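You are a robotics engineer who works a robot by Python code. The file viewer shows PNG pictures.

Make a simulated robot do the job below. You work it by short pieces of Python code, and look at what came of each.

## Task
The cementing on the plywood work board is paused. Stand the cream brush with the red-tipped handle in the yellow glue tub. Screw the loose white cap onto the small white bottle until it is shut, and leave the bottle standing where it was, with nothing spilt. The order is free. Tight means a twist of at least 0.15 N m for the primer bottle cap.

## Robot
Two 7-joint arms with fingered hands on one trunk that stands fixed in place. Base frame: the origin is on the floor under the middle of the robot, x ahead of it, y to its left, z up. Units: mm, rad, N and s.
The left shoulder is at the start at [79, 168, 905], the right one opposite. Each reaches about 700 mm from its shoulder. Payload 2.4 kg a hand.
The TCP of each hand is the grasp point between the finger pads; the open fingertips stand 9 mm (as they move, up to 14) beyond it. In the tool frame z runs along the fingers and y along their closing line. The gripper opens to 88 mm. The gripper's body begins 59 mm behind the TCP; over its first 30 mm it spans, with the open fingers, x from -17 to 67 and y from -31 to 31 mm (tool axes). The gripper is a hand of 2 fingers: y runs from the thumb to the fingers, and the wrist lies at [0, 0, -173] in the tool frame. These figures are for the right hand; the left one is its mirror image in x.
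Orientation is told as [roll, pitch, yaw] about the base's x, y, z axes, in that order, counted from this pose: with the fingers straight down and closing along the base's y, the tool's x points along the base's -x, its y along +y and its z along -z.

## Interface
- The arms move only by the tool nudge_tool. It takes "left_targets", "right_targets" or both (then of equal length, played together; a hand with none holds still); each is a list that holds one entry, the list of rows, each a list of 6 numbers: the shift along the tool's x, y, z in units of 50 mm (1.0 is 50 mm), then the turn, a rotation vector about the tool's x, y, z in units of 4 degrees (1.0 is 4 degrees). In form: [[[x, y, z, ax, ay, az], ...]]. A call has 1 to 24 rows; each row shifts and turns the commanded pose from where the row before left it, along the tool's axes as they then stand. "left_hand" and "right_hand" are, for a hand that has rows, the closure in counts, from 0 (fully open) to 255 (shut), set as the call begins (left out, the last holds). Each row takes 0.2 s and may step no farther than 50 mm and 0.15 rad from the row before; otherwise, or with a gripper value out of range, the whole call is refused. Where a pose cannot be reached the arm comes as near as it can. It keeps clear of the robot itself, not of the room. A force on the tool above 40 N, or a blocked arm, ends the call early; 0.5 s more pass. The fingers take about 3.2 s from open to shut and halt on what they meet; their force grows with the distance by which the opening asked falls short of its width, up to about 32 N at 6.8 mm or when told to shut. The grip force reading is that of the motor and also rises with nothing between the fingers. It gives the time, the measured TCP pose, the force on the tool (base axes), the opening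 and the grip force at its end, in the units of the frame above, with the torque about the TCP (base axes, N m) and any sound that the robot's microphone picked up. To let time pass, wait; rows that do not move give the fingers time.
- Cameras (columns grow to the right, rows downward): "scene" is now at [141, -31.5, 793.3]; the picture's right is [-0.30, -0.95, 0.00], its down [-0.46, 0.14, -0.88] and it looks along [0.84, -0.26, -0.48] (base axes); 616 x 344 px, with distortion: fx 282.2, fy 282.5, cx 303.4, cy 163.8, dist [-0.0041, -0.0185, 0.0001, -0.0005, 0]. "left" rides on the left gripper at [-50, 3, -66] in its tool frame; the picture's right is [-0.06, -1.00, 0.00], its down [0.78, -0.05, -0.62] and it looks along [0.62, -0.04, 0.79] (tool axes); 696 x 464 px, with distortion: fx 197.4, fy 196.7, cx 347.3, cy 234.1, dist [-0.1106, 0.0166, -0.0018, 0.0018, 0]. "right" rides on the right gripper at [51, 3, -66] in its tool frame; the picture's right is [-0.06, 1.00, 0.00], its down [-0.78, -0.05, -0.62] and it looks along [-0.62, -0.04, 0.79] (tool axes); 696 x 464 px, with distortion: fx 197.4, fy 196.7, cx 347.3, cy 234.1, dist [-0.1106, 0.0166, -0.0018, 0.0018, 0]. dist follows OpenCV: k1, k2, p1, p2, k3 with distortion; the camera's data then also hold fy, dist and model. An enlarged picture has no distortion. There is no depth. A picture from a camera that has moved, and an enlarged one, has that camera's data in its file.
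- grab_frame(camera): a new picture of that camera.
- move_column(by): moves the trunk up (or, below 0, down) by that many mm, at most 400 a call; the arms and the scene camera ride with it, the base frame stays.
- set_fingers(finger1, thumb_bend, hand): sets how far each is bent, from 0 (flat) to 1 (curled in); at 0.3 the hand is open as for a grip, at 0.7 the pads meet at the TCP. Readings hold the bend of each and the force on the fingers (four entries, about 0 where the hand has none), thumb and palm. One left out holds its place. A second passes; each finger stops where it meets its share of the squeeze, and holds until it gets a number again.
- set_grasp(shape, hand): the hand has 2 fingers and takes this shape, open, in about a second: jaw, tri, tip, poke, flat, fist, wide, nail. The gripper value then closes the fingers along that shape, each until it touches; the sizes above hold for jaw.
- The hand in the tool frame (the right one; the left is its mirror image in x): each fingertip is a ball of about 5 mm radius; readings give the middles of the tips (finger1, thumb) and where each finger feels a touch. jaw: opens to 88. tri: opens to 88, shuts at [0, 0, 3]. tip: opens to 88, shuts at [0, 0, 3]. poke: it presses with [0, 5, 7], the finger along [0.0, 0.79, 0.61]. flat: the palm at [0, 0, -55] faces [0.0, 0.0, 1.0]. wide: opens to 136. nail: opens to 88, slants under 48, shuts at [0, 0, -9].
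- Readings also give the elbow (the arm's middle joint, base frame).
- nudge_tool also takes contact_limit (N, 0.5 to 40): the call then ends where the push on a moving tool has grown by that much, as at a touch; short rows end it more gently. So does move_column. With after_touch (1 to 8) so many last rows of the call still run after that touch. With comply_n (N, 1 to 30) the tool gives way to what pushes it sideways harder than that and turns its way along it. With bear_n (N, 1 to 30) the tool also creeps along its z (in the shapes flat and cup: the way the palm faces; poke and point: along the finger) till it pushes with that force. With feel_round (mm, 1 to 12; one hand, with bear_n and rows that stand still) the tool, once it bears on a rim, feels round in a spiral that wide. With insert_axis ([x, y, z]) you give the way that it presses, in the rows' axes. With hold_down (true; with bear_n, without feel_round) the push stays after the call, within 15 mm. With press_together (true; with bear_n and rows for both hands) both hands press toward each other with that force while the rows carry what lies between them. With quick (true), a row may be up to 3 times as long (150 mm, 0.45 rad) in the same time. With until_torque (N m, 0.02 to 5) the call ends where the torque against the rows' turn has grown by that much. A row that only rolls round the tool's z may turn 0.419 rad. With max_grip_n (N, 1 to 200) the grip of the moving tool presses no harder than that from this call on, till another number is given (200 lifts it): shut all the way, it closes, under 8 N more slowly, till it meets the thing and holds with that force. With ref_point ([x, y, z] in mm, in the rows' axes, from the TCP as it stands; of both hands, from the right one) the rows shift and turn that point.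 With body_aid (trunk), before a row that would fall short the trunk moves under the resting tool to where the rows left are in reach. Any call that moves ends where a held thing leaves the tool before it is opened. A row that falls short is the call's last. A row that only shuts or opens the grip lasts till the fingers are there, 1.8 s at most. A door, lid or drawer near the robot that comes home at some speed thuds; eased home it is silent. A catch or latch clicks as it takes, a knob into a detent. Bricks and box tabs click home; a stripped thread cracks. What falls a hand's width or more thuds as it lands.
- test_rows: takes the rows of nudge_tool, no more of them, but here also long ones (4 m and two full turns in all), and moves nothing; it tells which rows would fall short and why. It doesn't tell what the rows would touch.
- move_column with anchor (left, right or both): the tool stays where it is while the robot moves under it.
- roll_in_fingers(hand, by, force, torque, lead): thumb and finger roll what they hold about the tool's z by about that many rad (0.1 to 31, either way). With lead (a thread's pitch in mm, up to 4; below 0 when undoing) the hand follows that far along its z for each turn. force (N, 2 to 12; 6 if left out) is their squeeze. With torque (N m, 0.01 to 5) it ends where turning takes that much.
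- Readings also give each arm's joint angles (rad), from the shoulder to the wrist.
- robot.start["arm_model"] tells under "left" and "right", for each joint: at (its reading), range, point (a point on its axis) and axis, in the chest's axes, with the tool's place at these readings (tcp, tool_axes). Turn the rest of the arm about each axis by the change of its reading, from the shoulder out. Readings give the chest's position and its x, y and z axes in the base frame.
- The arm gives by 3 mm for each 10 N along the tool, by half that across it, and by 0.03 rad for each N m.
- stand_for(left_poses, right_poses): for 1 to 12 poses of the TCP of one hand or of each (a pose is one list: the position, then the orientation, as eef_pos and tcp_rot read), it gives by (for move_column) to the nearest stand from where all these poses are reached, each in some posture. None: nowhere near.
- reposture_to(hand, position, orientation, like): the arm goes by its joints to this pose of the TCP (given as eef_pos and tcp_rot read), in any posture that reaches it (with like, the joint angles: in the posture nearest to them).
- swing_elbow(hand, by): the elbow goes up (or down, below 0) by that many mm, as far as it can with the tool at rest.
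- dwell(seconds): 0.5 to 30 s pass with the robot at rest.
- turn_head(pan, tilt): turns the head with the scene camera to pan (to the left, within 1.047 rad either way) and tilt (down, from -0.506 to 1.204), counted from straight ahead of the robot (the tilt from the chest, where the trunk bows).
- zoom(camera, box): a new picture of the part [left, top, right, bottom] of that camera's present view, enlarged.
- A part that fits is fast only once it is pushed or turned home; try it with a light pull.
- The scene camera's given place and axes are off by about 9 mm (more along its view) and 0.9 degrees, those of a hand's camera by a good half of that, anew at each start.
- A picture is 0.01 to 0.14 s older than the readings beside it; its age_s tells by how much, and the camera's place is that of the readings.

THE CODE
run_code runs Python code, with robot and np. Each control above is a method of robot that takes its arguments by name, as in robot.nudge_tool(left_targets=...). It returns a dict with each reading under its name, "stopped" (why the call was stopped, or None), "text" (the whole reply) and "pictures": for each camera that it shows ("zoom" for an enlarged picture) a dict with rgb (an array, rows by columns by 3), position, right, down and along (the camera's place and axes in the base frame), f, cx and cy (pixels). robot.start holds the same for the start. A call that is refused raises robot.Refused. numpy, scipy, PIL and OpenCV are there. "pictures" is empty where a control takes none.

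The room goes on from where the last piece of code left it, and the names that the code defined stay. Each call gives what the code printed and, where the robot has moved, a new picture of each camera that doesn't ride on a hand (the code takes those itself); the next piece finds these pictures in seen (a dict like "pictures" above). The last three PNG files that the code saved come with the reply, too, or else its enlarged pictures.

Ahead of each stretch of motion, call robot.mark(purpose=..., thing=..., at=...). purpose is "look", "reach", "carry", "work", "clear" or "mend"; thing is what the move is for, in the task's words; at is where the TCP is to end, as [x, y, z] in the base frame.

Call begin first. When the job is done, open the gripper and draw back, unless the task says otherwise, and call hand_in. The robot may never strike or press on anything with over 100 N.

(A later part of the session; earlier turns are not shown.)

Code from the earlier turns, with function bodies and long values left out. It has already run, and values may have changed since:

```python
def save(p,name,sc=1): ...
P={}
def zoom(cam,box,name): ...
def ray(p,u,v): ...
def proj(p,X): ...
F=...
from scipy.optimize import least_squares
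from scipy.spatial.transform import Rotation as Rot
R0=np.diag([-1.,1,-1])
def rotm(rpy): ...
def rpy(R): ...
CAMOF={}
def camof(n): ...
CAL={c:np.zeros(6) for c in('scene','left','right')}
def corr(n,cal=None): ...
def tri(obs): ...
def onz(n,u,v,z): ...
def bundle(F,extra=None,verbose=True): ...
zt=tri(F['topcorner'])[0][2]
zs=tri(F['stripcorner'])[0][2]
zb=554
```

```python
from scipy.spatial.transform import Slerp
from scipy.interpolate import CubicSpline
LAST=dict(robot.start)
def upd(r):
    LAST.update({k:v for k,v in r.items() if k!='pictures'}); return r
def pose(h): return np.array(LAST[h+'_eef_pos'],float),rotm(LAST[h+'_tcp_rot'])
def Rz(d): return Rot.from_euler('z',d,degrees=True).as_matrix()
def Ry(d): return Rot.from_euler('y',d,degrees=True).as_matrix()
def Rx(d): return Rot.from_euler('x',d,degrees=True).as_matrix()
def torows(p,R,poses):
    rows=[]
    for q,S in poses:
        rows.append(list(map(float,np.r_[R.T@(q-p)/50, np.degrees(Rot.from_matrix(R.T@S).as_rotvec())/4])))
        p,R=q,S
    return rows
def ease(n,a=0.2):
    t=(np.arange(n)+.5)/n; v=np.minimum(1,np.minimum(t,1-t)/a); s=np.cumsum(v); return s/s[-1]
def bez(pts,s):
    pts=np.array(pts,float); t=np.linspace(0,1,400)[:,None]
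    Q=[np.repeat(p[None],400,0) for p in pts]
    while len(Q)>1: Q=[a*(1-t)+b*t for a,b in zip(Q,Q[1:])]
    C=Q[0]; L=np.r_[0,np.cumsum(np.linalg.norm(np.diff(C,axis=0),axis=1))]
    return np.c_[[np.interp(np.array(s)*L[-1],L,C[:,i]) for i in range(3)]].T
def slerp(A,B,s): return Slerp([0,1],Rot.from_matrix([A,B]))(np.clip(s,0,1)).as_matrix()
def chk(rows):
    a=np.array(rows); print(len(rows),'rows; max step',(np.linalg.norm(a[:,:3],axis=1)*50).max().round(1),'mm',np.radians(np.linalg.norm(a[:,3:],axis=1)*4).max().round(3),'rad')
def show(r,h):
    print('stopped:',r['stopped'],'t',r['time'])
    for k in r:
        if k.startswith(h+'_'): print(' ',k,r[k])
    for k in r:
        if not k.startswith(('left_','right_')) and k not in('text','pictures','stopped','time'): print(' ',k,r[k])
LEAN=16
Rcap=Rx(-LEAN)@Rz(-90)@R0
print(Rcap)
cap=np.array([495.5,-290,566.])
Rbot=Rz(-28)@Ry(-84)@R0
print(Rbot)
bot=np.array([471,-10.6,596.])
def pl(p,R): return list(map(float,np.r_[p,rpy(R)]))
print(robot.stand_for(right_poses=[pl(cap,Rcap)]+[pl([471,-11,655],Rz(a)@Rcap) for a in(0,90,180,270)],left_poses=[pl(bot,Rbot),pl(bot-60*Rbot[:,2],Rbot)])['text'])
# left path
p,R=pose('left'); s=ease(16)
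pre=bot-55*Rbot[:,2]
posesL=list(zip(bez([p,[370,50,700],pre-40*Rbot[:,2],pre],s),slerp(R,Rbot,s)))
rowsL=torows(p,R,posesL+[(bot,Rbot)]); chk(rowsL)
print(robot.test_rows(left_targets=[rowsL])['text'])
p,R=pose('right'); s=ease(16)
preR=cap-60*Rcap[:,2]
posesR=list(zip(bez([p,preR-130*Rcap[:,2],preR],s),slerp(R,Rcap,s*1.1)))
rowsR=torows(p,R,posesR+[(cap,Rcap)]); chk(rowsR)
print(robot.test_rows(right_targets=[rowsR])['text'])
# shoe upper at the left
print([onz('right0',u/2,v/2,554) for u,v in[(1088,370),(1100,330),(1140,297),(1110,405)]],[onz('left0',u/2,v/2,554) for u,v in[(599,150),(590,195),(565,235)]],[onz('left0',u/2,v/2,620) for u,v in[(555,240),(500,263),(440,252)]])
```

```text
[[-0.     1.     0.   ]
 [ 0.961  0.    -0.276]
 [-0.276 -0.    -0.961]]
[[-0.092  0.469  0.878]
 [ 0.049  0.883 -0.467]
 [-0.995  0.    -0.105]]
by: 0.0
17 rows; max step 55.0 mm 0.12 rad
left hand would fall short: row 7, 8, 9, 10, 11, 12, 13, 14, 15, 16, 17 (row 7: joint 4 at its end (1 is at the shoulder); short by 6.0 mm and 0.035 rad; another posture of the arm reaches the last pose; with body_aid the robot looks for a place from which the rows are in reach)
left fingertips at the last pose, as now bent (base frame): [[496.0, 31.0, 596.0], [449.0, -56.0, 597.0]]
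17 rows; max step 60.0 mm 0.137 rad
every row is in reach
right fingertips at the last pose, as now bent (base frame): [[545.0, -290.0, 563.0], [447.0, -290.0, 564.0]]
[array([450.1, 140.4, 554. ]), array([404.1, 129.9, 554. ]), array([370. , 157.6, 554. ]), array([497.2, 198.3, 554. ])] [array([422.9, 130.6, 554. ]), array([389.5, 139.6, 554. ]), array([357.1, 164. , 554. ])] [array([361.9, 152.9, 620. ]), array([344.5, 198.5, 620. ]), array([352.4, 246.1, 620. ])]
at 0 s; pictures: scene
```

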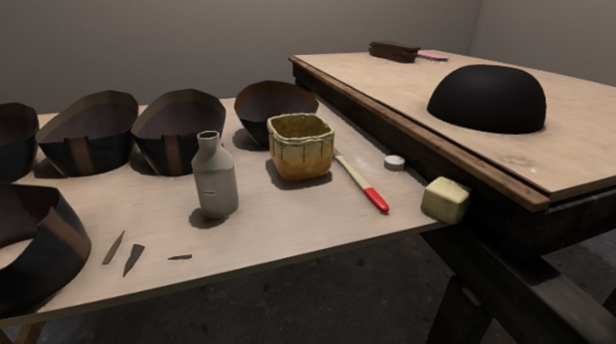

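```python
AM=robot.start['arm_model']
def fk(h,q,full=False):
    m=AM[h]; C=np.array(LAST['chest axes']).T; c=np.array(LAST['chest position'])
    R=np.eye(3); t=np.zeros(3); pts=[]
    for i in range(7):
        a=np.array(m['axis'][i]); a=a/np.linalg.norm(a); p=np.array(m['point'][i])
        pts.append(c+C@(R@p+t))
        Ri=Rot.from_rotvec(a*(q[i]-m['at'][i])).as_matrix()
        t=R@(p-Ri@p)+t; R=R@Ri
    pos=c+C@(R@np.array(m['tcp'])+t); Rt=C@R@np.array(m['tool_axes']).T
    return (pos,Rt,np.array(pts)) if full else (pos,Rt)
def ik(h,p,R,q0,w=1.0):
    rg=np.array(AM[h]['range']); q0=np.clip(q0,rg[:,0]+1e-4,rg[:,1]-1e-4)
    def f(q):
        a,B=fk(h,q); return np.r_[a-p,200*Rot.from_matrix(R.T@B).as_rotvec(),w*(q-q0)]
    so=least_squares(f,q0,bounds=(rg[:,0],rg[:,1])); return so.x,np.linalg.norm(so.fun[:6])
def trace(h,poses,q=None,every=1):
    q=np.array(LAST[h+'_joint angles']) if q is None else q
    for i,(p,R) in enumerate(poses):
        q,e=ik(h,p,R,q); _,_,pts=fk(h,q,True)
        if i%every==0 or i==len(poses)-1: print(i,'tcp',p.round(0),'q',q.round(2),'e %.1f'%e,'elbow',pts[3].round(0),'wrist',pts[5].round(0))
    return q
print(fk('left',LAST['left_joint angles']))
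p,R=pose('left'); s=ease(18)
pre=bot-55*Rbot[:,2]
posesL=list(zip(bez([p,[440,20,770],pre-45*Rbot[:,2]+[0,0,10],pre],s),slerp(R,Rbot,s)))
rowsL=torows(p,R,posesL+[(bot,Rbot)]); chk(rowsL)
print(robot.test_rows(left_targets=[rowsL])['text'])
trace('left',posesL+[(bot,Rbot)]);
qcap=trace('right',posesR+[(cap,Rcap)],every=3)
```

```text
(array([350.242,  49.864, 884.209]), array([[-1.   ,  0.001,  0.001],
       [ 0.001,  1.   , -0.   ],
       [-0.001, -0.   , -1.   ]]))
19 rows; max step 55.0 mm 0.106 rad
left hand would fall short: row 11, 12, 13, 14, 15, 16, 17, 18, 19 (row 11: joint 5 at its end (1 is at the shoulder); short by 7.0 mm and 0.035 rad; another posture of the arm reaches the last pose; with body_aid the robot looks for a place from which the rows are in reach)
left fingertips at the last pose, as now bent (base frame): [[496.0, 31.0, 596.0], [449.0, -56.0, 597.0]]
0 tcp [356.  49. 880.] q [ 1.9   0.49 -1.1   1.97 -1.29  2.   -0.01] e 0.0 elbow [327. 272. 941.] wrist [ 354.   49. 1053.]
1 tcp [361.  47. 873.] q [ 1.89  0.49 -1.11  1.99 -1.34  1.98 -0.03] e 0.0 elbow [327. 274. 937.] wrist [ 352.   49. 1046.]
2 tcp [369.  45. 861.] q [ 1.86  0.51 -1.12  2.04 -1.44  1.94 -0.06] e 0.0 elbow [326. 278. 930.] wrist [ 348.   50. 1033.]
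3 tcp [378.  41. 844.] q [ 1.82  0.54 -1.15  2.11 -1.57  1.87 -0.09] e 0.0 elbow [324. 284. 919.] wrist [ 341.   51. 1012.]
4 tcp [386.  38. 825.] q [ 1.77  0.57 -1.19  2.18 -1.71  1.8  -0.11] e 0.0 elbow [321. 291. 907.] wrist [333.  54. 989.]
5 tcp [393.  36. 805.] q [ 1.72  0.6  -1.23  2.25 -1.87  1.73 -0.12] e 0.0 elbow [317. 298. 893.] wrist [324.  57. 963.]
6 tcp [398.  34. 785.] q [ 1.66  0.63 -1.29  2.32 -2.05  1.66 -0.13] e 0.0 elbow [311. 306. 878.] wrist [314.  61. 934.]
7 tcp [401.  32. 765.] q [ 1.59  0.66 -1.36  2.37 -2.25  1.59 -0.13] e 0.0 elbow [304. 313. 862.] wrist [304.  66. 904.]
8 tcp [404.  31. 744.] q [ 1.52  0.7  -1.43  2.41 -2.47  1.51 -0.12] e 0.0 elbow [296. 320. 845.] wrist [294.  71. 873.]
9 tcp [405.  30. 724.] q [ 1.44  0.73 -1.51  2.42 -2.71  1.44 -0.11] e 0.0 elbow [285. 326. 827.] wrist [285.  76. 839.]
10 tcp [406.  29. 703.] q [ 1.82  0.66 -2.03  2.41 -2.86  1.27  0.26] e 7.7 elbow [309. 313. 896.] wrist [280.  78. 813.]
11 tcp [406.  28. 682.] q [ 2.25  0.06 -2.57  2.36 -2.86  1.3   1.03] e 31.2 elbow [ 334.  169. 1001.] wrist [267.  53. 788.]
12 tcp [406.  27. 662.] q [ 2.15 -0.02 -2.57  2.3  -2.86  1.45  1.05] e 48.4 elbow [342. 146. 973.] wrist [257.  39. 763.]
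13 tcp [407.  26. 641.] q [ 2.04 -0.09 -2.57  2.23 -2.86  1.57  1.05] e 65.8 elbow [345. 130. 945.] wrist [249.  25. 738.]
14 tcp [410.  23. 621.] q [ 1.96 -0.13 -2.57  2.15 -2.86  1.65  1.03] e 83.1 elbow [346. 118. 921.] wrist [246.  11. 717.]
15 tcp [415.  20. 608.] q [ 1.9  -0.16 -2.57  2.08 -2.86  1.68  1.02] e 95.2 elbow [345. 110. 907.] wrist [248.   1. 703.]
16 tcp [420.  16. 603.] q [ 1.88 -0.17 -2.57  2.03 -2.86  1.68  1.01] e 101.7 elbow [344. 107. 902.] wrist [251.  -5. 697.]
17 tcp [423.  15. 602.] q [ 1.88 -0.18 -2.57  2.01 -2.86  1.68  1.01] e 103.7 elbow [343. 105. 900.] wrist [253.  -7. 695.]
18 tcp [471. -11. 596.] q [ 1.87 -0.18 -2.57  1.78 -2.86  1.46  0.94] e 99.5 elbow [343. 103. 898.] wrist [305. -26. 686.]
0 tcp [ 322. -289.  855.] q [ 1.76  1.4  -1.01  2.15  1.86 -2.   -0.75] e 0.0 elbow [ 147. -431.  917.] wrist [ 322. -289. 1028.]
3 tcp [ 366. -277.  826.] q [ 1.71  1.28 -1.08  2.08  1.67 -1.94 -0.45] e 0.0 elbow [ 181. -420.  908.] wrist [ 360. -268.  998.]
6 tcp [ 420. -264.  780.] q [ 1.64  1.1  -1.18  1.92  1.44 -1.86 -0.08] e 0.0 elbow [ 223. -398.  891.] wrist [ 411. -242.  951.]
9 tcp [ 466. -259.  723.] q [ 1.55  0.94 -1.26  1.71  1.24 -1.79  0.27] e 0.0 elbow [ 256. -371.  868.] wrist [ 458. -223.  893.]
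12 tcp [ 492. -266.  657.] q [ 1.45  0.8  -1.31  1.46  1.1  -1.69  0.59] e 0.0 elbow [ 275. -344.  839.] wrist [ 492. -219.  823.]
15 tcp [ 496. -273.  624.] q [ 1.39  0.78 -1.33  1.38  1.06 -1.61  0.59] e 0.0 elbow [ 274. -339.  826.] wrist [ 496. -226.  790.]
16 tcp [ 496. -290.  566.] q [ 1.3   0.74 -1.37  1.22  1.02 -1.45  0.53] e 0.0 elbow [ 272. -331.  805.] wrist [ 496. -242.  732.]
at 0 s; pictures: scene
```

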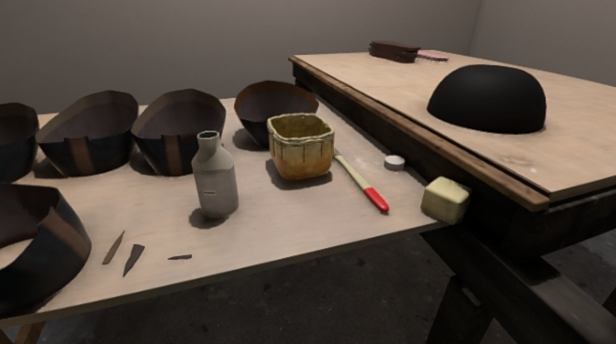

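```python
rng=np.random.default_rng(0)
def sols(h,p,R,n=60):
    rg=np.array(AM[h]['range']); out=[]
    for i in range(n):
        q,e=ik(h,p,R,rng.uniform(rg[:,0],rg[:,1]),w=0.01)
        if e<0.5: out.append((q,fk(h,q,True)[2][3]))
    out.sort(key=lambda t:(np.sign(t[0][5]),t[1][2])); return out
for name,Rb,z in[('up28',Rz(-28)@Ry(-84)@R0,596),('up40',Rz(-40)@Ry(-82)@R0,596),('down35',Rz(-35)@Ry(-65)@Rz(180)@R0,605)]:
    print(name)
    for q,e in sols('left',np.array([471,-10.6,z]),Rb,40): print('  ',q.round(2),e.round(0))
```

```text
up28
   [ 0.2   0.07 -0.44  1.67  0.38 -0.14  1.24] [ 92. 176. 635.]
   [ 0.15 -0.06 -0.29  1.67  0.91 -0.24  0.56] [ 80. 143. 635.]
   [ 0.41  0.36 -0.84  1.67 -1.03 -0.33  3.  ] [142. 244. 653.]
   [ 0.41  0.36 -0.84  1.67 -1.03 -0.33  3.  ] [142. 244. 653.]
   [ 0.1  -0.4   0.04  1.67  1.08 -0.56  0.05] [ 72.  63. 655.]
   [ 0.1  -0.4   0.04  1.67  1.08 -0.56  0.05] [ 72.  63. 655.]
   [ 0.1  -0.4   0.04  1.67  1.08 -0.56  0.05] [ 72.  63. 655.]
   [ 0.62  0.48 -1.15  1.67 -1.08 -0.55 -3.  ] [183. 271. 677.]
   [ 1.02  0.54 -1.7   1.67 -0.99 -0.87 -2.71] [250. 283. 728.]
   [ 1.04  0.53 -1.72  1.67 -0.98 -0.89 -2.7 ] [253. 282. 731.]
   [ 0.15 -0.04 -0.32  1.67 -2.28  0.22 -2.5 ] [ 82. 149. 635.]
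   [ 0.2   0.09 -0.45  1.67 -2.86  0.13 -1.79] [ 94. 180. 635.]
   [ 0.2   0.09 -0.45  1.67 -2.86  0.13 -1.79] [ 94. 180. 635.]
   [ 0.2   0.09 -0.45  1.67 -2.86  0.13 -1.79] [ 94. 180. 635.]
   [ 0.2   0.09 -0.45  1.67 -2.86  0.13 -1.79] [ 94. 180. 635.]
   [ 0.2   0.09 -0.45  1.67 -2.86  0.13 -1.79] [ 94. 180. 635.]
   [ 0.2   0.09 -0.45  1.67 -2.86  0.13 -1.79] [ 94. 180. 635.]
   [ 0.15 -0.06 -0.3   1.67 -2.23  0.24 -2.57] [ 80. 144. 635.]
   [ 0.27  0.2  -0.59  1.67  2.59  0.15 -0.83] [109. 206. 639.]
   [ 0.1  -0.31 -0.05  1.67 -2.06  0.47 -3.  ] [ 71.  84. 648.]
   [ 0.1  -0.31 -0.05  1.67 -2.06  0.47 -3.  ] [ 71.  84. 648.]
   [ 0.58  0.47 -1.09  1.67  2.06  0.51  0.1 ] [176. 268. 673.]
   [ 0.59  0.47 -1.1   1.67  2.06  0.52  0.11] [177. 269. 674.]
   [ 0.96  0.54 -1.61  1.67  2.13  0.83  0.39] [240. 284. 720.]
   [ 1.33  0.44 -2.12  1.67  2.29  1.12  0.65] [297. 262. 774.]
   [ 1.43  0.37 -2.28  1.67  2.36  1.21  0.75] [314. 246. 793.]
up40
   [ 0.21 -0.   -0.24  1.65  1.16 -0.49  0.38] [ 97. 160. 635.]
   [ 0.2  -0.04 -0.2   1.65  1.15 -0.53  0.34] [ 94. 150. 635.]
   [ 0.32  0.27 -0.56  1.65  1.02 -0.2   0.81] [124. 225. 644.]
   [ 0.32  0.27 -0.56  1.65  1.02 -0.2   0.81] [124. 225. 644.]
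   [ 0.18 -0.36  0.11  1.65  1.05 -0.83  0.1 ] [ 92.  76. 650.]
   [ 0.19 -0.4   0.16  1.65  1.03 -0.88  0.07] [ 93.  66. 654.]
   [ 0.19 -0.4   0.16  1.65  1.03 -0.88  0.07] [ 93.  66. 654.]
   [ 0.19 -0.4   0.16  1.65  1.03 -0.88  0.07] [ 93.  66. 654.]
   [ 0.43  0.4  -0.75  1.65  0.15 -0.09  1.84] [146. 255. 658.]
   [ 0.43  0.41 -0.77  1.65  0.04 -0.09  1.96] [148. 257. 659.]
   [ 0.46  0.43 -0.81  1.65 -0.31 -0.1   2.35] [153. 262. 662.]
   [ 0.48  0.44 -0.84  1.65 -0.48 -0.1   2.53] [156. 265. 664.]
   [ 0.63  0.54 -1.07  1.65 -1.07 -0.24 -3.  ] [183. 285. 684.]
   [ 0.9   0.61 -1.46  1.65 -1.16 -0.47 -2.67] [227. 300. 721.]
   [ 1.09  0.61 -1.73  1.65 -1.13 -0.63 -2.54] [255. 299. 746.]
   [ 1.4   0.5  -2.18  1.65 -1.02 -0.9  -2.33] [301. 277. 793.]
   [ 1.41  0.49 -2.2   1.65 -1.02 -0.91 -2.32] [302. 276. 795.]
   [ 1.46  0.46 -2.27  1.65 -0.99 -0.95 -2.28] [309. 269. 803.]
   [ 0.4   0.37 -0.71  1.65 -2.63  0.11 -1.69] [141. 249. 654.]
   [ 0.4   0.37 -0.71  1.65 -2.65  0.11 -1.68] [141. 249. 654.]
   [ 0.41  0.38 -0.73  1.65 -2.78  0.1  -1.53] [143. 252. 656.]
   [ 0.42  0.39 -0.74  1.65 -2.86  0.1  -1.44] [144. 253. 656.]
   [ 0.42  0.39 -0.74  1.65 -2.86  0.1  -1.44] [144. 253. 656.]
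   [ 0.42  0.39 -0.74  1.65 -2.86  0.1  -1.44] [144. 253. 656.]
   [ 0.42  0.39 -0.74  1.65 -2.86  0.1  -1.44] [144. 253. 656.]
   [ 0.8   0.6  -1.32  1.65  1.98  0.39  0.38] [212. 297. 707.]
   [ 1.02  0.61 -1.63  1.65  2.    0.57  0.56] [245. 301. 737.]
   [ 1.04  0.61 -1.66  1.65  2.    0.59  0.57] [248. 300. 739.]
   [ 1.09  0.61 -1.73  1.65  2.01  0.63  0.6 ] [255. 299. 746.]
   [ 1.15  0.6  -1.8   1.65  2.02  0.67  0.64] [263. 298. 754.]
   [ 1.15  0.6  -1.81  1.65  2.03  0.68  0.64] [264. 297. 755.]
down35
   [ 0.21 -0.14 -0.21  1.84  0.41 -0.83 -2.17] [ 99. 124. 639.]
   [ 0.43  0.32 -0.66  1.84  0.21 -0.65 -1.39] [149. 237. 653.]
   [ 0.47  0.37 -0.73  1.84  0.16 -0.64 -1.27] [158. 248. 659.]
   [ 0.52  0.42 -0.81  1.84  0.12 -0.63 -1.16] [168. 259. 666.]
   [ 0.56  0.45 -0.86  1.84  0.08 -0.62 -1.07] [175. 266. 672.]
   [ 0.58  0.47 -0.9   1.84  0.06 -0.62 -1.02] [179. 270. 675.]
   [ 0.62  0.49 -0.95  1.84  0.03 -0.62 -0.95] [186. 275. 680.]
   [ 0.73  0.55 -1.09  1.84 -0.05 -0.62 -0.74] [204. 288. 697.]
   [ 0.84  0.59 -1.25  1.84 -0.13 -0.63 -0.54] [222. 297. 714.]
   [ 0.87  0.6  -1.29  1.84 -0.15 -0.63 -0.5 ] [226. 298. 719.]
   [ 1.07  0.62 -1.54  1.84 -0.26 -0.67 -0.21] [254. 303. 748.]
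   [ 1.31  0.6  -1.84  1.84 -0.35 -0.73  0.09] [284. 299. 785.]
   [ 1.39  0.58 -1.94  1.84 -0.37 -0.76  0.2 ] [294. 294. 799.]
   [ 1.45  0.56 -2.03  1.84 -0.39 -0.78  0.28] [302. 289. 809.]
   [ 1.82  0.25 -2.57  1.84 -0.42 -0.98  0.87] [345. 220. 886.]
   [ 1.82  0.25 -2.57  1.84 -0.42 -0.98  0.87] [345. 220. 886.]
   [ 0.19 -0.4   0.01  1.84 -2.71  0.94  0.64] [ 93.  62. 656.]
   [ 0.19 -0.4   0.01  1.84 -2.71  0.94  0.64] [ 93.  62. 656.]
   [ 1.12  0.62 -1.6   1.84  2.86  0.68  3.  ] [260. 304. 756.]
   [ 1.34  0.59 -1.88  1.84  2.78  0.74 -3.  ] [288. 297. 791.]
   [ 1.36  0.59 -1.9   1.84  2.78  0.75 -2.98] [290. 296. 793.]
at 0 s; pictures: none, as the robot has not moved
```

```python
Rbot=Rz(-35)@Ry(-83)@R0
pre=bot-70*Rbot[:,2]
q0=np.array(LAST['left_joint angles'])
for seed in([1.0,0.6,-1.6,1.65,-1.1,-0.6,-2.6],[0.95,0.6,-1.5,1.65,2.0,0.6,0.5]):
    q1,e=ik('left',pre,Rbot,np.array(seed)); print(q1,e)
    ps=[]
    for t in np.linspace(0,1,13)[1:]:
        p_,R_,pts=fk('left',q0+(q1-q0)*t,True); print('  %.2f'%t,p_.round(0),'z',R_[:,2].round(2),'cam side',(-R_[:,0]).round(2),'elbow',pts[3].round(0),'wrist',pts[5].round(0))
    ps=[fk('left',q0+(q1-q0)*t) for t in ease(23,0.1)]
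    rows=torows(*pose('left'),ps+[(bot,Rbot)]); chk(rows[:-1])
    print(robot.test_rows(left_targets=[rows])['text'])
```

```text
[ 0.903  0.793 -1.643  1.921 -1.148 -0.753 -2.702] 0.002876525908526298
  0.08 [350.  19. 855.] z [-0.11 -0.19 -0.97] cam side [ 0.98 -0.19 -0.07] elbow [327. 278. 922.] wrist [ 369.   53. 1023.]
  0.17 [350. -10. 830.] z [-0.19 -0.38 -0.9 ] cam side [ 0.94 -0.35 -0.05] elbow [324. 284. 900.] wrist [383.  56. 987.]
  0.25 [352. -35. 811.] z [-0.24 -0.55 -0.8 ] cam side [ 0.89 -0.45  0.04] elbow [320. 290. 878.] wrist [393.  61. 949.]
  0.33 [357. -57. 794.] z [-0.24 -0.71 -0.67] cam side [ 0.86 -0.47  0.19] elbow [314. 296. 858.] wrist [399.  66. 910.]
  0.42 [366. -72. 779.] z [-0.19 -0.83 -0.53] cam side [ 0.84 -0.42  0.35] elbow [306. 302. 838.] wrist [400.  71. 870.]
  0.50 [378. -81. 762.] z [-0.1  -0.91 -0.39] cam side [ 0.8  -0.31  0.51] elbow [295. 307. 820.] wrist [396.  77. 830.]
  0.58 [392. -82. 743.] z [ 0.03 -0.96 -0.28] cam side [ 0.74 -0.16  0.65] elbow [284. 313. 802.] wrist [387.  84. 791.]
  0.67 [405. -75. 721.] z [ 0.19 -0.96 -0.19] cam side [ 0.64 -0.02  0.77] elbow [271. 319. 786.] wrist [373.  92. 753.]
  0.75 [417. -60. 695.] z [ 0.36 -0.92 -0.13] cam side [0.51 0.08 0.86] elbow [256. 324. 772.] wrist [354. 100. 717.]
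  0.83 [423. -37. 666.] z [ 0.53 -0.84 -0.1 ] cam side [0.36 0.12 0.93] elbow [240. 330. 760.] wrist [331. 109. 683.]
  0.92 [423.  -7. 635.] z [ 0.68 -0.72 -0.1 ] cam side [0.21 0.06 0.98] elbow [224. 336. 749.] wrist [304. 118. 653.]
  1.00 [414.  29. 605.] z [ 0.81 -0.57 -0.12] cam side [ 0.1  -0.07  0.99] elbow [206. 341. 740.] wrist [273. 128. 626.]
23 rows; max step 27.1 mm 0.165 rad
every row is in reach
left fingertips at the last pose, as now bent (base frame): [[500.0, 28.0, 596.0], [443.0, -53.0, 596.0]]
[ 0.839  0.794 -1.562  1.921  1.985  0.709  0.41 ] 0.002961559899204441
  0.08 [308.  41. 862.] z [-0.35 -0.07 -0.93] cam side [ 0.93 -0.04 -0.35] elbow [327. 279. 920.] wrist [ 369.   53. 1023.]
  0.17 [268.  35. 861.] z [-0.67 -0.13 -0.73] cam side [ 0.74 -0.07 -0.67] elbow [324. 284. 897.] wrist [384.  58. 987.]
  0.25 [240.  29. 877.] z [-0.89 -0.19 -0.42] cam side [ 0.44 -0.08 -0.9 ] elbow [320. 290. 875.] wrist [394.  62. 949.]
  0.33 [232.  24. 903.] z [-0.97 -0.25 -0.04] cam side [ 0.07 -0.08 -0.99] elbow [313. 296. 854.] wrist [400.  68. 910.]
  0.42 [247.  19. 928.] z [-0.89 -0.31  0.33] cam side [-0.32 -0.08 -0.94] elbow [304. 302. 833.] wrist [400.  73. 870.]
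  0.50 [281.  15. 942.] z [-0.67 -0.38  0.64] cam side [-0.67 -0.08 -0.74] elbow [293. 308. 814.] wrist [396.  80. 830.]
  0.58 [328.  12. 936.] z [-0.34 -0.43  0.84] cam side [-0.91 -0.09 -0.41] elbow [280. 314. 796.] wrist [387.  86. 791.]
  0.67 [379.  11. 905.] z [ 0.03 -0.48  0.88] cam side [-1.   -0.1  -0.01] elbow [266. 319. 780.] wrist [373.  94. 753.]
  0.75 [421.  12. 849.] z [ 0.38 -0.52  0.77] cam side [-0.92 -0.1   0.39] elbow [250. 325. 765.] wrist [355. 102. 717.]
  0.83 [445.  16. 774.] z [ 0.65 -0.54  0.53] cam side [-0.68 -0.11  0.73] elbow [233. 330. 753.] wrist [331. 110. 683.]
  0.92 [443.  22. 689.] z [ 0.8  -0.56  0.21] cam side [-0.32 -0.1   0.94] elbow [216. 336. 742.] wrist [304. 119. 653.]
  1.00 [414.  29. 605.] z [ 0.81 -0.57 -0.12] cam side [ 0.1  -0.07  0.99] elbow [197. 341. 733.] wrist [273. 128. 626.]
23 rows; max step 51.6 mm 0.246 rad
every row is in reach
left fingertips at the last pose, as now bent (base frame): [[501.0, 27.0, 597.0], [444.0, -54.0, 597.0]]
at 0 s; pictures: scene
```

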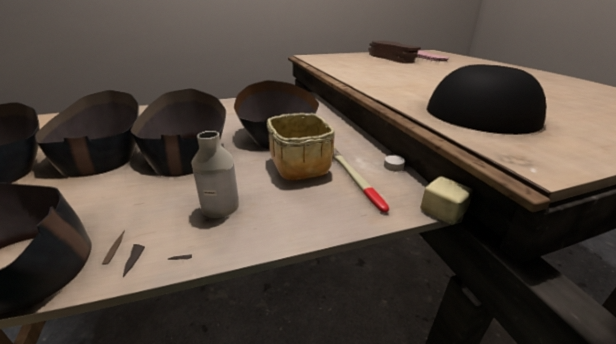

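```python
print('heel top',tri([('scene0',45,217),('right0',580,181),('left0',282,76)]))
print('vamp top',tri([('right0',604,163),('left0',217,74)]))
def handpts(h,gap=88):
    sx=1 if h=='right' else -1; pts=[]
    for y in(-1,1):
        for z,yy in((5,gap/2+6),(-20,gap/2+6),(-45,gap/4+16)): pts.append((0,y*yy,z,10))
    for x in(-12,25,62):
        for y in(-26,26):
            for z in(-64,-85): pts.append((sx*x,y,z,6))
    pts+= [(0,0,-115,38),(0,0,-145,40),(0,0,-173,45)]
    return np.array(pts,float)
def dbox(X,lo,hi): return np.linalg.norm(np.maximum(0,np.maximum(np.array(lo)-X,X-np.array(hi))),axis=1)
def dcyl(X,c,r,z0,z1): return np.hypot(np.maximum(0,np.linalg.norm(X[:,:2]-c,axis=1)-r),np.maximum(0,np.maximum(z0-X[:,2],X[:,2]-z1)))
OBS={'bottle':lambda X:np.minimum(dcyl(X,[471,-10.6],24.5,554,632),dcyl(X,[471,-10.6],15,554,660)),
 'shoeL':lambda X:dbox(X,[345,130,554],[500,400,635]),
 'board':lambda X:dbox(X,[355,-320,540],[900,700,554]),
 'tub':lambda X:dbox(X,[490,-191,554],[599,-96,629]),
 'strip':lambda X:dbox(X,[286,-325,612],[1000,-300.5,625]),
 'bench':lambda X:dbox(X,[290,-900,500],[1000,-318,632]),
 'block':lambda X:dbox(X,[345,-320,554],[410,-256,590]),
 'shoesB':lambda X:np.minimum(dbox(X,[555,-60,554],[800,600,650]),dbox(X,[610,-230,554],[800,-60,650]))}
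def clear(h,poses,gap=88):
    H=handpts(h,gap); out={}
    for k,f in OBS.items():
        d=[(f(p+H[:,:3]@R.T)-H[:,3]).min() for p,R in poses]; out[k]=(round(float(min(d))),int(np.argmin(d)))
    print(out)
def rbez(Rs,s):
    out=[]
    for t in s:
        Q=list(Rs)
        while len(Q)>1: Q=[slerp(a,b,[t])[0] for a,b in zip(Q,Q[1:])]
        out.append(Q[0])
    return out
Rbot=Rz(-32)@Ry(-83)@R0
pre=bot-60*Rbot[:,2]
p,R=pose('left'); s=ease(20)
for mid in(Rx(-75)@Rz(-15)@R0,):
    posesL=list(zip(bez([p,[395,0,700],pre],s),rbez([R,mid,Rbot],s)))
    rowsL=torows(p,R,posesL+[(bot,Rbot)]); chk(rowsL[:-1])
    print(robot.test_rows(left_targets=[rowsL])['text'])
    trace('left',posesL+[(bot,Rbot)]); clear('left',posesL)
```

```text
heel top (array([415.7, 144.1, 615.9]), [0.6, 2.9, 3.3])
vamp top (array([416.8, 284.9, 534.9]), [8.7, 8.7])
20 rows; max step 18.2 mm 0.146 rad
every row is in reach
left fingertips at the last pose, as now bent (base frame): [[498.0, 29.0, 596.0], [446.0, -55.0, 597.0]]
0 tcp [355.  49. 880.] q [ 1.9   0.49 -1.09  1.97 -1.28  1.99 -0.01] e 0.0 elbow [327. 274. 940.] wrist [ 355.   52. 1053.]
1 tcp [357.  47. 874.] q [ 1.86  0.52 -1.07  2.   -1.3   1.94 -0.04] e 0.0 elbow [325. 281. 931.] wrist [ 355.   61. 1046.]
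2 tcp [359.  44. 863.] q [ 1.8   0.57 -1.04  2.05 -1.35  1.86 -0.08] e 0.0 elbow [320. 293. 916.] wrist [ 355.   74. 1034.]
3 tcp [362.  41. 848.] q [ 1.71  0.63 -1.01  2.11 -1.41  1.74 -0.14] e 0.0 elbow [311. 309. 896.] wrist [ 354.   91. 1013.]
4 tcp [366.  37. 831.] q [ 1.6   0.7  -0.98  2.17 -1.48  1.61 -0.21] e 0.0 elbow [299. 324. 874.] wrist [352. 107. 988.]
5 tcp [370.  33. 813.] q [ 1.49  0.76 -0.96  2.22 -1.56  1.47 -0.29] e 0.0 elbow [285. 337. 854.] wrist [350. 120. 962.]
6 tcp [374.  29. 796.] q [ 1.38  0.81 -0.96  2.26 -1.65  1.33 -0.37] e 0.0 elbow [270. 348. 836.] wrist [347. 130. 934.]
7 tcp [378.  26. 779.] q [ 1.28  0.85 -0.96  2.29 -1.74  1.19 -0.45] e 0.0 elbow [255. 357. 821.] wrist [343. 137. 906.]
8 tcp [382.  23. 761.] q [ 1.18  0.88 -0.97  2.3  -1.84  1.06 -0.52] e 0.0 elbow [241. 363. 808.] wrist [339. 142. 879.]
9 tcp [386.  20. 744.] q [ 1.09  0.91 -0.99  2.31 -1.96  0.93 -0.58] e 0.0 elbow [228. 366. 795.] wrist [334. 145. 851.]
10 tcp [390.  18. 726.] q [ 1.    0.91 -1.01  2.3  -2.1   0.82 -0.62] e 0.0 elbow [216. 368. 783.] wrist [328. 146. 824.]
11 tcp [394.  16. 709.] q [ 0.91  0.91 -1.02  2.29 -2.26  0.72 -0.65] e 0.0 elbow [205. 366. 770.] wrist [321. 146. 797.]
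12 tcp [399.  15. 691.] q [ 0.8   0.89 -1.01  2.26 -2.45  0.63 -0.67] e 0.0 elbow [192. 362. 754.] wrist [314. 143. 771.]
13 tcp [403.  15. 673.] q [ 0.68  0.84 -0.97  2.22 -2.66  0.56 -0.68] e 0.0 elbow [176. 355. 735.] wrist [306. 140. 744.]
14 tcp [407.  15. 656.] q [ 0.53  0.78 -0.9   2.17 -2.86  0.5  -0.73] e 0.0 elbow [155. 342. 712.] wrist [298. 135. 716.]
15 tcp [412.  16. 638.] q [ 0.29  0.6  -0.68  2.1  -2.86  0.44 -1.09] e 0.0 elbow [112. 305. 674.] wrist [289. 128. 687.]
16 tcp [415.  18. 623.] q [ 0.16  0.45 -0.57  2.03 -2.86  0.34 -1.36] e 0.0 elbow [ 82. 273. 655.] wrist [282. 122. 660.]
17 tcp [418.  19. 612.] q [ 0.1   0.37 -0.51  1.96 -2.86  0.24 -1.54] e 0.0 elbow [ 67. 252. 648.] wrist [278. 116. 641.]
18 tcp [420.  21. 605.] q [ 0.07  0.32 -0.49  1.92 -2.86  0.18 -1.64] e 0.0 elbow [ 60. 241. 645.] wrist [276. 113. 628.]
19 tcp [420.  21. 603.] q [ 0.07  0.31 -0.48  1.9  -2.86  0.15 -1.67] e 0.0 elbow [ 58. 237. 644.] wrist [275. 112. 624.]
20 tcp [471. -11. 596.] q [ 0.26  0.19 -0.53  1.67 -2.86  0.15 -1.67] e 0.0 elbow [109. 206. 639.] wrist [325.  80. 617.]
{'bottle': (32, 14), 'shoeL': (11, 16), 'board': (33, 19), 'tub': (107, 19), 'strip': (265, 16), 'bench': (283, 16), 'block': (222, 18), 'shoesB': (94, 19)}
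at 0 s; pictures: scene
```

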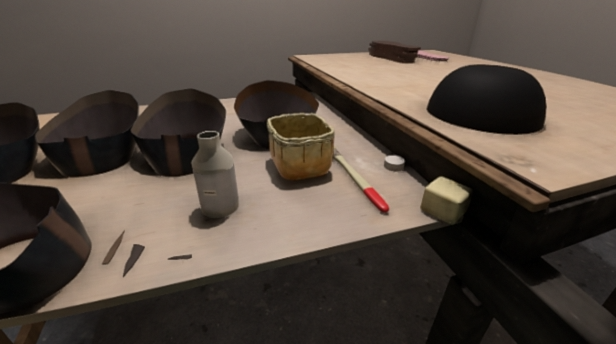

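```python
def grab(cam,name,sc=2):
    r=robot.grab_frame(camera=cam); p=r['pictures'][cam]; P[name]=p; CAMOF[name]=cam
    if sc: save(p,name+'.png',sc)
    return p
def go(h,poses,**kw):
    rows=torows(*pose(h),poses); chk(rows)
    r=upd(robot.nudge_tool(**{h+'_targets':[rows]},**kw)); show(r,h)
    p,R=pose(h); print('  err',(p-poses[-1][0]).round(1),np.degrees(Rot.from_matrix(R@poses[-1][1].T).as_rotvec()).round(2))
    return r
robot.mark(purpose='reach',thing='small white bottle',at=[float(v) for v in bot])
r=go('left',posesL,left_hand=0)
grab('left','l1'); grab('right','r1');
```

```text
20 rows; max step 18.2 mm 0.146 rad
stopped: None t 5.1
  left_eef_pos [419.8, 20.7, 604.7]
  left_tcp_rot [-0.025, -1.451, -0.541]
  left_wrist_force [0.0, -0.3, -0.6]
  left_ft_torque [0.0, 0.01, -0.05]
  left_finger_gap 88.0
  left_grasp_force 0.0
  left_shape jaw
  left_bend [0.3, 0.3]
  left_finger forces [0.0, 0.1, 0.0, 0.0, 0.0, 0.1]
  left_fingertips [[0.0, 49.2, 3.0], [-0.3, -49.8, 3.1]]
  left_joint angles [0.061, 0.314, -0.485, 1.915, -2.859, 0.152, -1.665]
  left_elbow [58.8, 239.6, 643.4]
  left joints allow a turn about the tool's z of [1.222, -2.269]
  trunk travel left (down, up) [-138.0, 711.0]
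  chest position [62.4, -1.0, 910.1]
  chest axes [[0.9706, 0.0002, -0.2406], [0.0, 1.0, 0.0011], [0.2406, -0.001, 0.9706]]
  head pan, tilt [-0.304, 0.494]
  err [-0.7 -0.3  1.4] [-0.22 -0.03 -0.42]
at 5 s; pictures: scene, l1.png, r1.png
```

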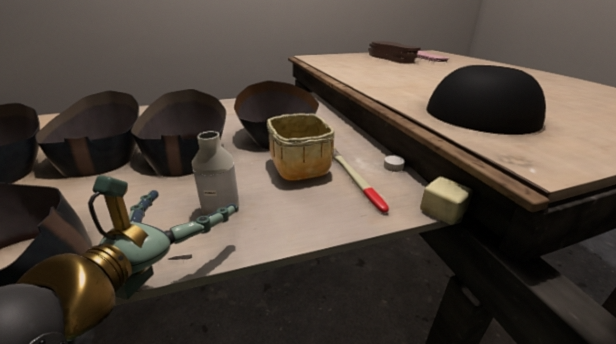

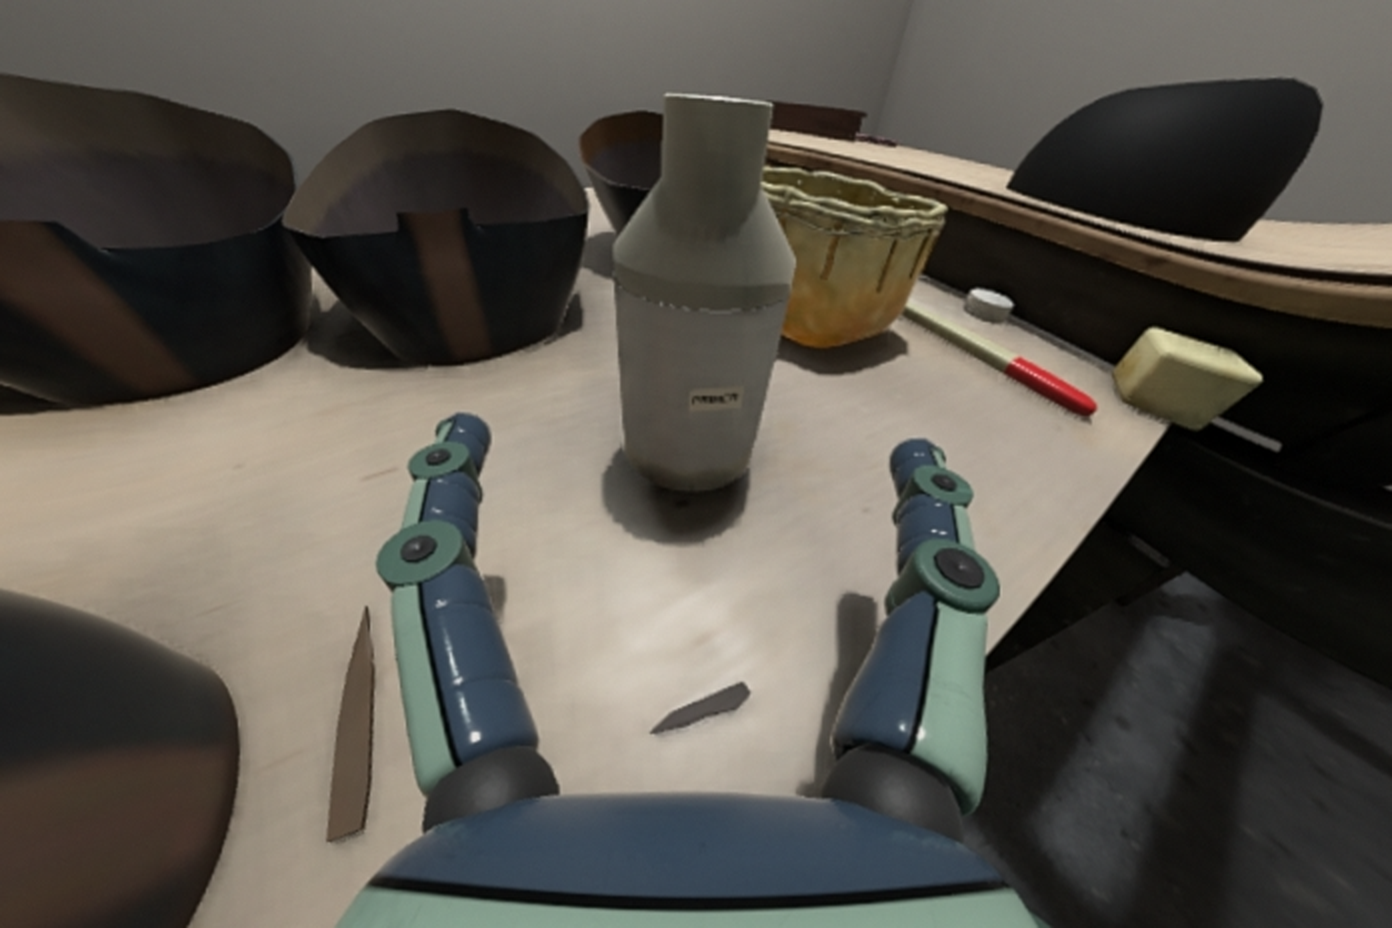

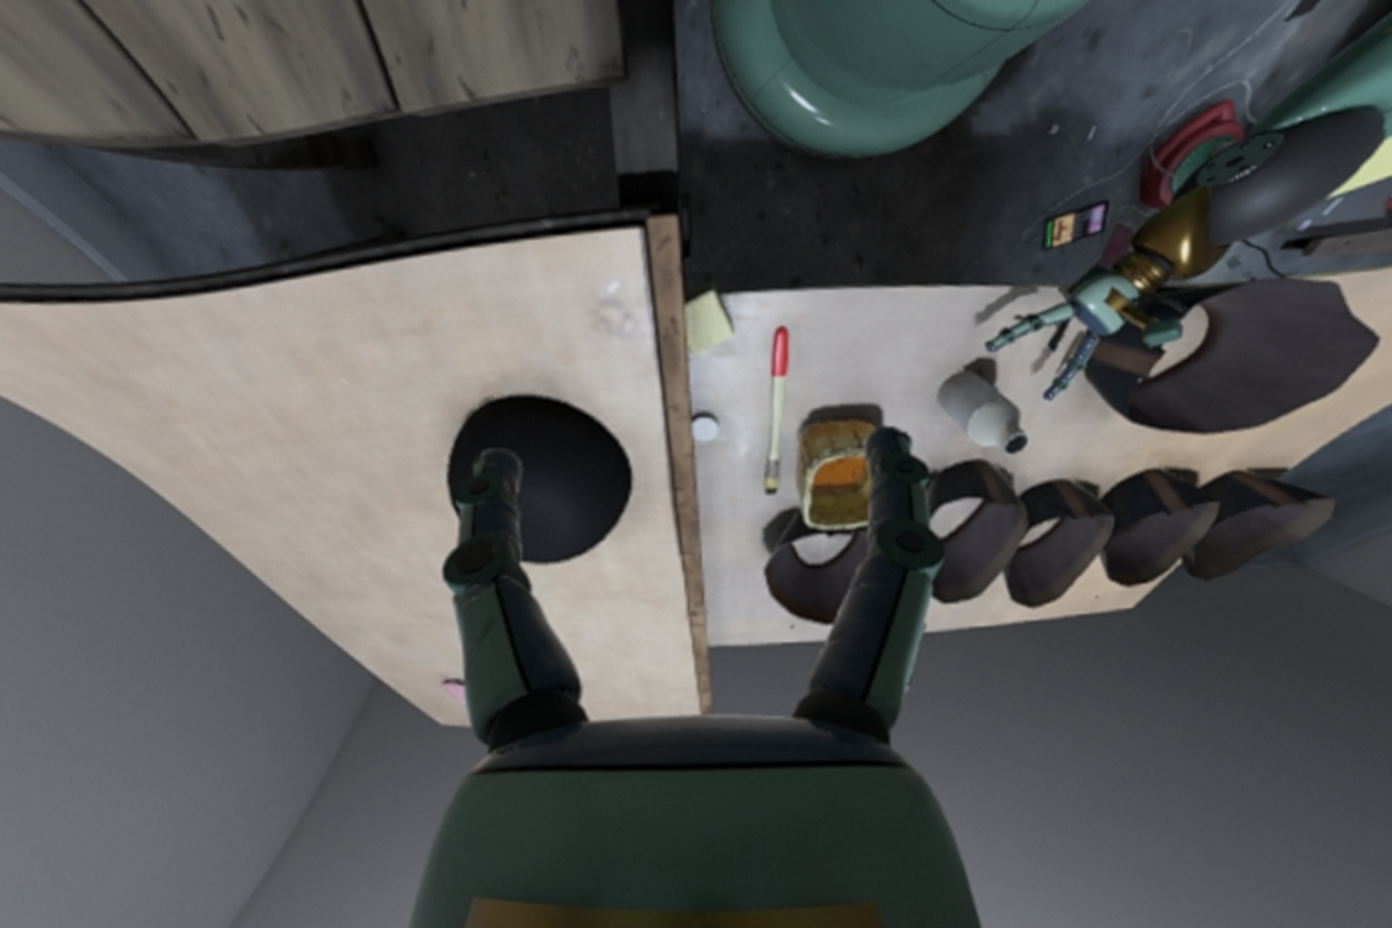

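```python
zoom('scene',[110,160,260,245],'s_tips');
zoom('right',[470,140,570,230],'r_tips');
zoom('left',[290,35,420,255],'l_bot');
```

```text
s_tips (346, 616, 3) {'position': array([140.2, -31.5, 793.7]), 'right': array([-0.3  , -0.954, -0.   ]), 'down': array([-0.455,  0.143, -0.879]), 'along': array([ 0.839, -0.263, -0.476]), 'f': 1143.0, 'cx': 790.1, 'cy': 15.5, 'age_s': 0.016}
r_tips (460, 696, 3) {'position': array([ 269.3, -288.1,  922.1]), 'right': array([0.063, 0.998, 0.   ]), 'down': array([ 0.786, -0.05 ,  0.617]), 'along': array([ 0.616, -0.039, -0.787]), 'f': 853.4, 'cx': -493.7, 'cy': 477.0, 'age_s': 0.02}
l_bot (460, 696, 3) {'position': array([371.5,  56.5, 661.5]), 'right': array([-0.526, -0.848,  0.065]), 'down': array([-0.626,  0.334, -0.705]), 'along': array([ 0.576, -0.411, -0.707]), 'f': 365.1, 'cx': 332.7, 'cy': 420.1, 'age_s': 0.044}
at 5 s; pictures: s_tips.png, r_tips.png, l_bot.png
```

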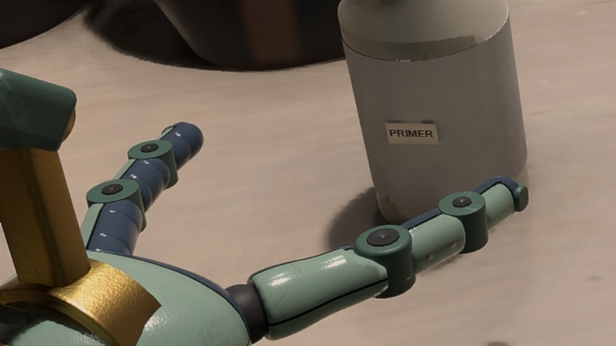

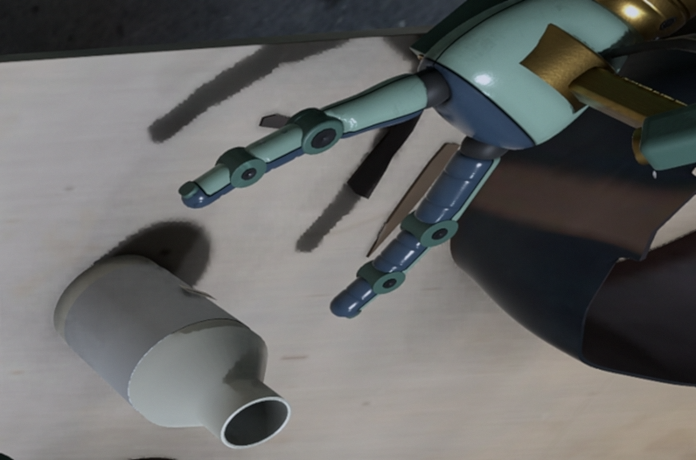

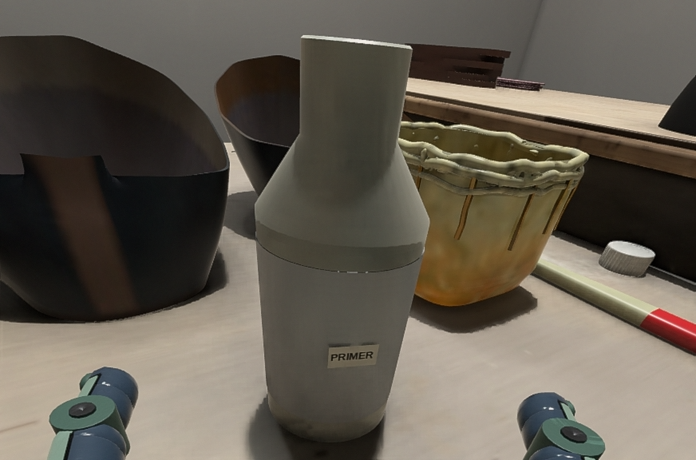

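```python
F['mouth']+=[('l_bot',357,41),('r_tips',255.5,422)]
F['cap']+=[('l_bot',631,249)]
F['scrap1']+=[('l1',325,366.5)]
F['scrap3']+=[('l1',183.5,302)]
F['label']=[('s_tips',411.5,133.5),('l_bot',352.5,356),('s_bottle',276.5,229)]
F['pinF1']=[('s_tips',150,148),('r_tips',389,284),('l_bot',82,409)]
F['pinT1']=[('s_tips',462,202),('r_tips',249,174),('l_bot',574,434)]
F['pinF2']=[('s_tips',112,189),('r_tips',438,234.5),('l1',209,274)]
F['pinT2']=[('s_tips',383,237),('r_tips',322.5,138),('l1',480,284)]
pL,RL=pose('left')
KN=[(pL+RL@np.array([0,49.2,3]),[('s_tips',186,138),('r_tips',344,306),('l_bot',112,389)]),
    (pL+RL@np.array([-.3,-49.8,3.1]),[('s_tips',504,194),('r_tips',194,195),('l_bot',544,414)])]
def bundle(F,verbose=True):
    keys=list(F)
    x0=np.r_[np.concatenate([CAL[c] for c in('scene','left','right')]),np.concatenate([tri(F[k])[0] for k in keys])]
    def res(x):
        cal={'scene':x[:6],'left':x[6:12],'right':x[12:18]}; C={}
        def cc(n):
            if n not in C: C[n]=corr(n,cal)
            return C[n]
        r=[x[:3]/np.array([5,5,8]),x[3:6]/0.009,x[6:9]/np.array([3,3,5]),x[9:12]/0.0055,x[12:15]/np.array([3,3,5]),x[15:18]/0.0055]
        for i,k in enumerate(keys):
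            X=x[18+3*i:21+3*i]
            for n,u,v in F[k]:
                sg=0.7 if 'dist' in P[n] else 1.5
                if k in('redtip','redline','stripcorner','blockA','blockB'): sg*=2.5
                r.append((proj(cc(n),X)[0]-[u,v])/sg)
        for X,ob in KN:
            for n,u,v in ob: r.append((proj(cc(n),X)[0]-[u,v])/(1.5 if 'dist' in P[n] else 3))
        return np.concatenate(r)
    so=least_squares(res,x0,loss='soft_l1',f_scale=2,x_scale='jac'); x=so.x
    CAL.update({'scene':x[:6],'left':x[6:12],'right':x[12:18]})
    if verbose:
        print(so.cost,{k:v.round(4) for k,v in CAL.items()})
        for k in keys: print(k,tri(F[k]))
        for X,ob in KN: print('known',X.round(1),[(proj(corr(n),X)[0]-[u,v]).round(1) for n,u,v in ob])
bundle(F)
for k in('pinF1','pinT1','pinF2','pinT2'): print(k,RL.T@(tri(F[k])[0]-pL))
```

```text
15.794744964122543 {'scene': array([-8.384,  1.594,  3.009, -0.008, -0.004, -0.003]), 'left': array([ 0.817, -0.41 ,  1.346, -0.008,  0.004, -0.007]), 'right': array([  2.546,   0.274, -12.899,   0.002,   0.003,   0.003])}
mouth (array([464.9,  -8. , 662.1]), [0.2, 0.3, 0.4, 0.2, 0.2])
cap (array([ 490.4, -286.8,  572.8]), [0.2, 0.2, 0.4, 0.5])
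redtip (array([ 385.9, -208.6,  564.8]), [0.4, 0.5, 0.5])
redline (array([ 434.3, -208.5,  568.3]), [0.8, 1.0, 1.5])
scrap1 (array([386.7,  49. , 561.6]), [0.1, 0.2, 0.1, 0.2])
scrap2 (array([375.2,  88.9, 561.2]), [0.5, 0.4, 0.2])
scrap3 (array([448.4, 102.9, 561.2]), [0.1, 0.2, 0.7, 0.6])
topcorner (array([ 288. , -319.8,  635.9]), [0.3, 0.3, 0.4])
stripcorner (array([ 283.5, -296.5,  629.2]), [1.0, 0.4, 0.7])
whitemark (array([ 324.3, -345.8,  634.6]), [0.1, 0.1, 0.2])
blockA (array([ 380.1, -256.1,  593.2]), [0.9, 0.3, 1.1])
label (array([441.5,   0.2, 598.4]), [0.1, 0.1, 0.1])
pinF1 (array([436.2,  66.1, 610.9]), [0.1, 0.2, 0.1])
pinT1 (array([386.2, -12.9, 611.9]), [0.1, 0.1, 0.0])
pinF2 (array([414.4,  70.4, 613.8]), [0.1, 0.1, 0.1])
pinT2 (array([373.4,   5.2, 615.1]), [0.2, 0.2, 0.0])
known [448.7  60.6 604.2] [array([-1.1,  0.9]), array([ 1.2, -1.2]), array([ 2., -1.])]
known [395.7 -23.  604.8] [array([-1.1,  0.4]), array([ 3.8, -0.9]), array([ 1.5, -1.2])]
pinF1 [ -5.041  47.098 -11.178]
pinT1 [ -5.774 -46.398 -11.12 ]
pinF2 [ -5.423  39.032 -32.081]
pinT2 [ -6.526 -37.991 -31.867]
at 5 s; pictures: none, as the robot has not moved
```

```python
zoom('right',[210,200,485,310],'r_pins');
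```

```text
r_pins (460, 696, 3) {'position': array([ 269.3, -288.1,  922.1]), 'right': array([0.063, 0.998, 0.   ]), 'down': array([ 0.786, -0.05 ,  0.617]), 'along': array([ 0.616, -0.039, -0.787]), 'f': 462.4, 'cx': 349.3, 'cy': 175.3, 'age_s': 0.02}
at 5 s; pictures: r_pins.png
```

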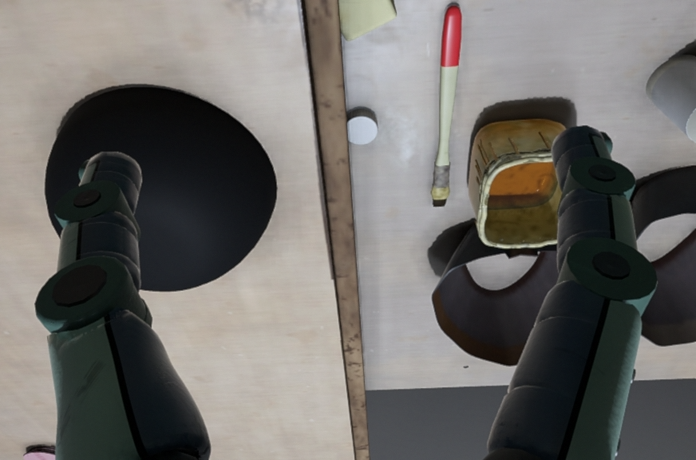

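```python
pR,RR=pose('right'); print(pR,LAST['right_fingertips'])
offR=np.mean(LAST['right_fingertips'],axis=0)-[0,-.3,3.05]
pins={'F1':([5.4,46.8,-11.15],(601,172)),'T1':([5.4,-46.8,-11.15],(87,198)),'F2':([6,38.5,-32],(612,266)),'T2':([6,-38.5,-32],(78,285))}
for k,(X,uv) in pins.items():
    W=pR+RR@(np.array(X)+offR); print(k,proj(corr('r_pins'),W)[0]-uv)
    KN.append((W,[('r_pins',)+uv]))
bundle(F)
def edge_axis(n,pairs):
    # vertical cylinder from left/right silhouette points -> bearing and half angle
    out=[]
    for a,b in pairs:
        o,d1=ray(corr(n),*a); o,d2=ray(corr(n),*b)
        a1,a2=np.arctan2(d1[1],d1[0]),np.arctan2(d2[1],d2[0]); out.append((o[:2],(a1+a2)/2,abs(a1-a2)/2))
    return out
for (o,a,h),rad in zip(edge_axis('l_bot',[((301,70),(409,75)),((260,290),(415,295)),((267,385),(389,398))]),(12,24,24)):
    print(o+np.array([np.cos(a),np.sin(a)])*rad/np.sin(h), 'radius if at mouth',np.linalg.norm(tri(F['mouth'])[0][:2]-o)*np.sin(h))
```

```text
[ 318.7 -290.4  857.2] [[0.5, 49.9, 4.2], [0.3, -49.4, 2.3]]
F1 [ 5.577 -5.291]
T1 [-5.248 -3.75 ]
F2 [ 1.569 -9.059]
T2 [-6.731 -3.189]
18.116979244333805 {'scene': array([-8.265,  2.049,  2.519, -0.007, -0.003, -0.002]), 'left': array([ 0.819, -0.289,  1.327, -0.008,  0.003, -0.006]), 'right': array([  2.425,  -0.922, -13.999,  -0.002,   0.002,   0.003])}
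mouth (array([464.8,  -8. , 662.2]), [0.2, 0.3, 0.5, 0.1, 0.2])
cap (array([ 490.5, -287.3,  572.5]), [0.3, 0.3, 0.6, 0.6])
redtip (array([ 385.8, -209. ,  564.4]), [0.4, 0.5, 0.5])
redline (array([ 434.3, -208.9,  568. ]), [0.7, 1.0, 1.5])
scrap1 (array([386.8,  49.1, 561.3]), [0.0, 0.3, 0.1, 0.3])
scrap2 (array([375.4,  89. , 560.8]), [0.5, 0.5, 0.1])
scrap3 (array([448.6, 103. , 561. ]), [0.2, 0.3, 0.7, 0.5])
topcorner (array([ 287.5, -320.2,  635.5]), [0.3, 0.3, 0.5])
stripcorner (array([ 283. , -296.9,  628.9]), [1.0, 0.5, 0.6])
whitemark (array([ 323.9, -346.4,  634.3]), [0.1, 0.1, 0.2])
blockA (array([ 379.9, -256.5,  592.8]), [0.9, 0.3, 1.1])
label (array([441.6,   0.1, 598.3]), [0.1, 0.1, 0.1])
pinF1 (array([436.2,  66.1, 610.8]), [0.1, 0.2, 0.1])
pinT1 (array([386.1, -13. , 611.7]), [0.1, 0.1, 0.0])
pinF2 (array([414.4,  70.5, 613.7]), [0.2, 0.1, 0.1])
pinT2 (array([373.4,   5.2, 614.9]), [0.2, 0.2, 0.0])
known [448.7  60.6 604.2] [array([-1. ,  0.8]), array([ 1.4, -1.3]), array([ 2.3, -1.1])]
known [395.7 -23.  604.8] [array([-1.3, -0.2]), array([ 4.1, -0.6]), array([ 1.7, -1.7])]
known [ 312.9 -243.   868.1] [array([ 3.5, -0.1])]
known [ 312.9 -336.6  868.2] [array([-0.4,  0.9])]
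known [ 312.4 -251.3  889. ] [array([-1.5, -3.6])]
known [ 312.4 -328.3  889.1] [array([-0.5,  1.5])]
[465.071  -8.404] radius if at mouth 11.951956242338154
[462.976  -7.179] radius if at mouth 24.428508468395925
[463.492  -7.392] radius if at mouth 24.308262966499864
at 5 s; pictures: none, as the robot has not moved
```

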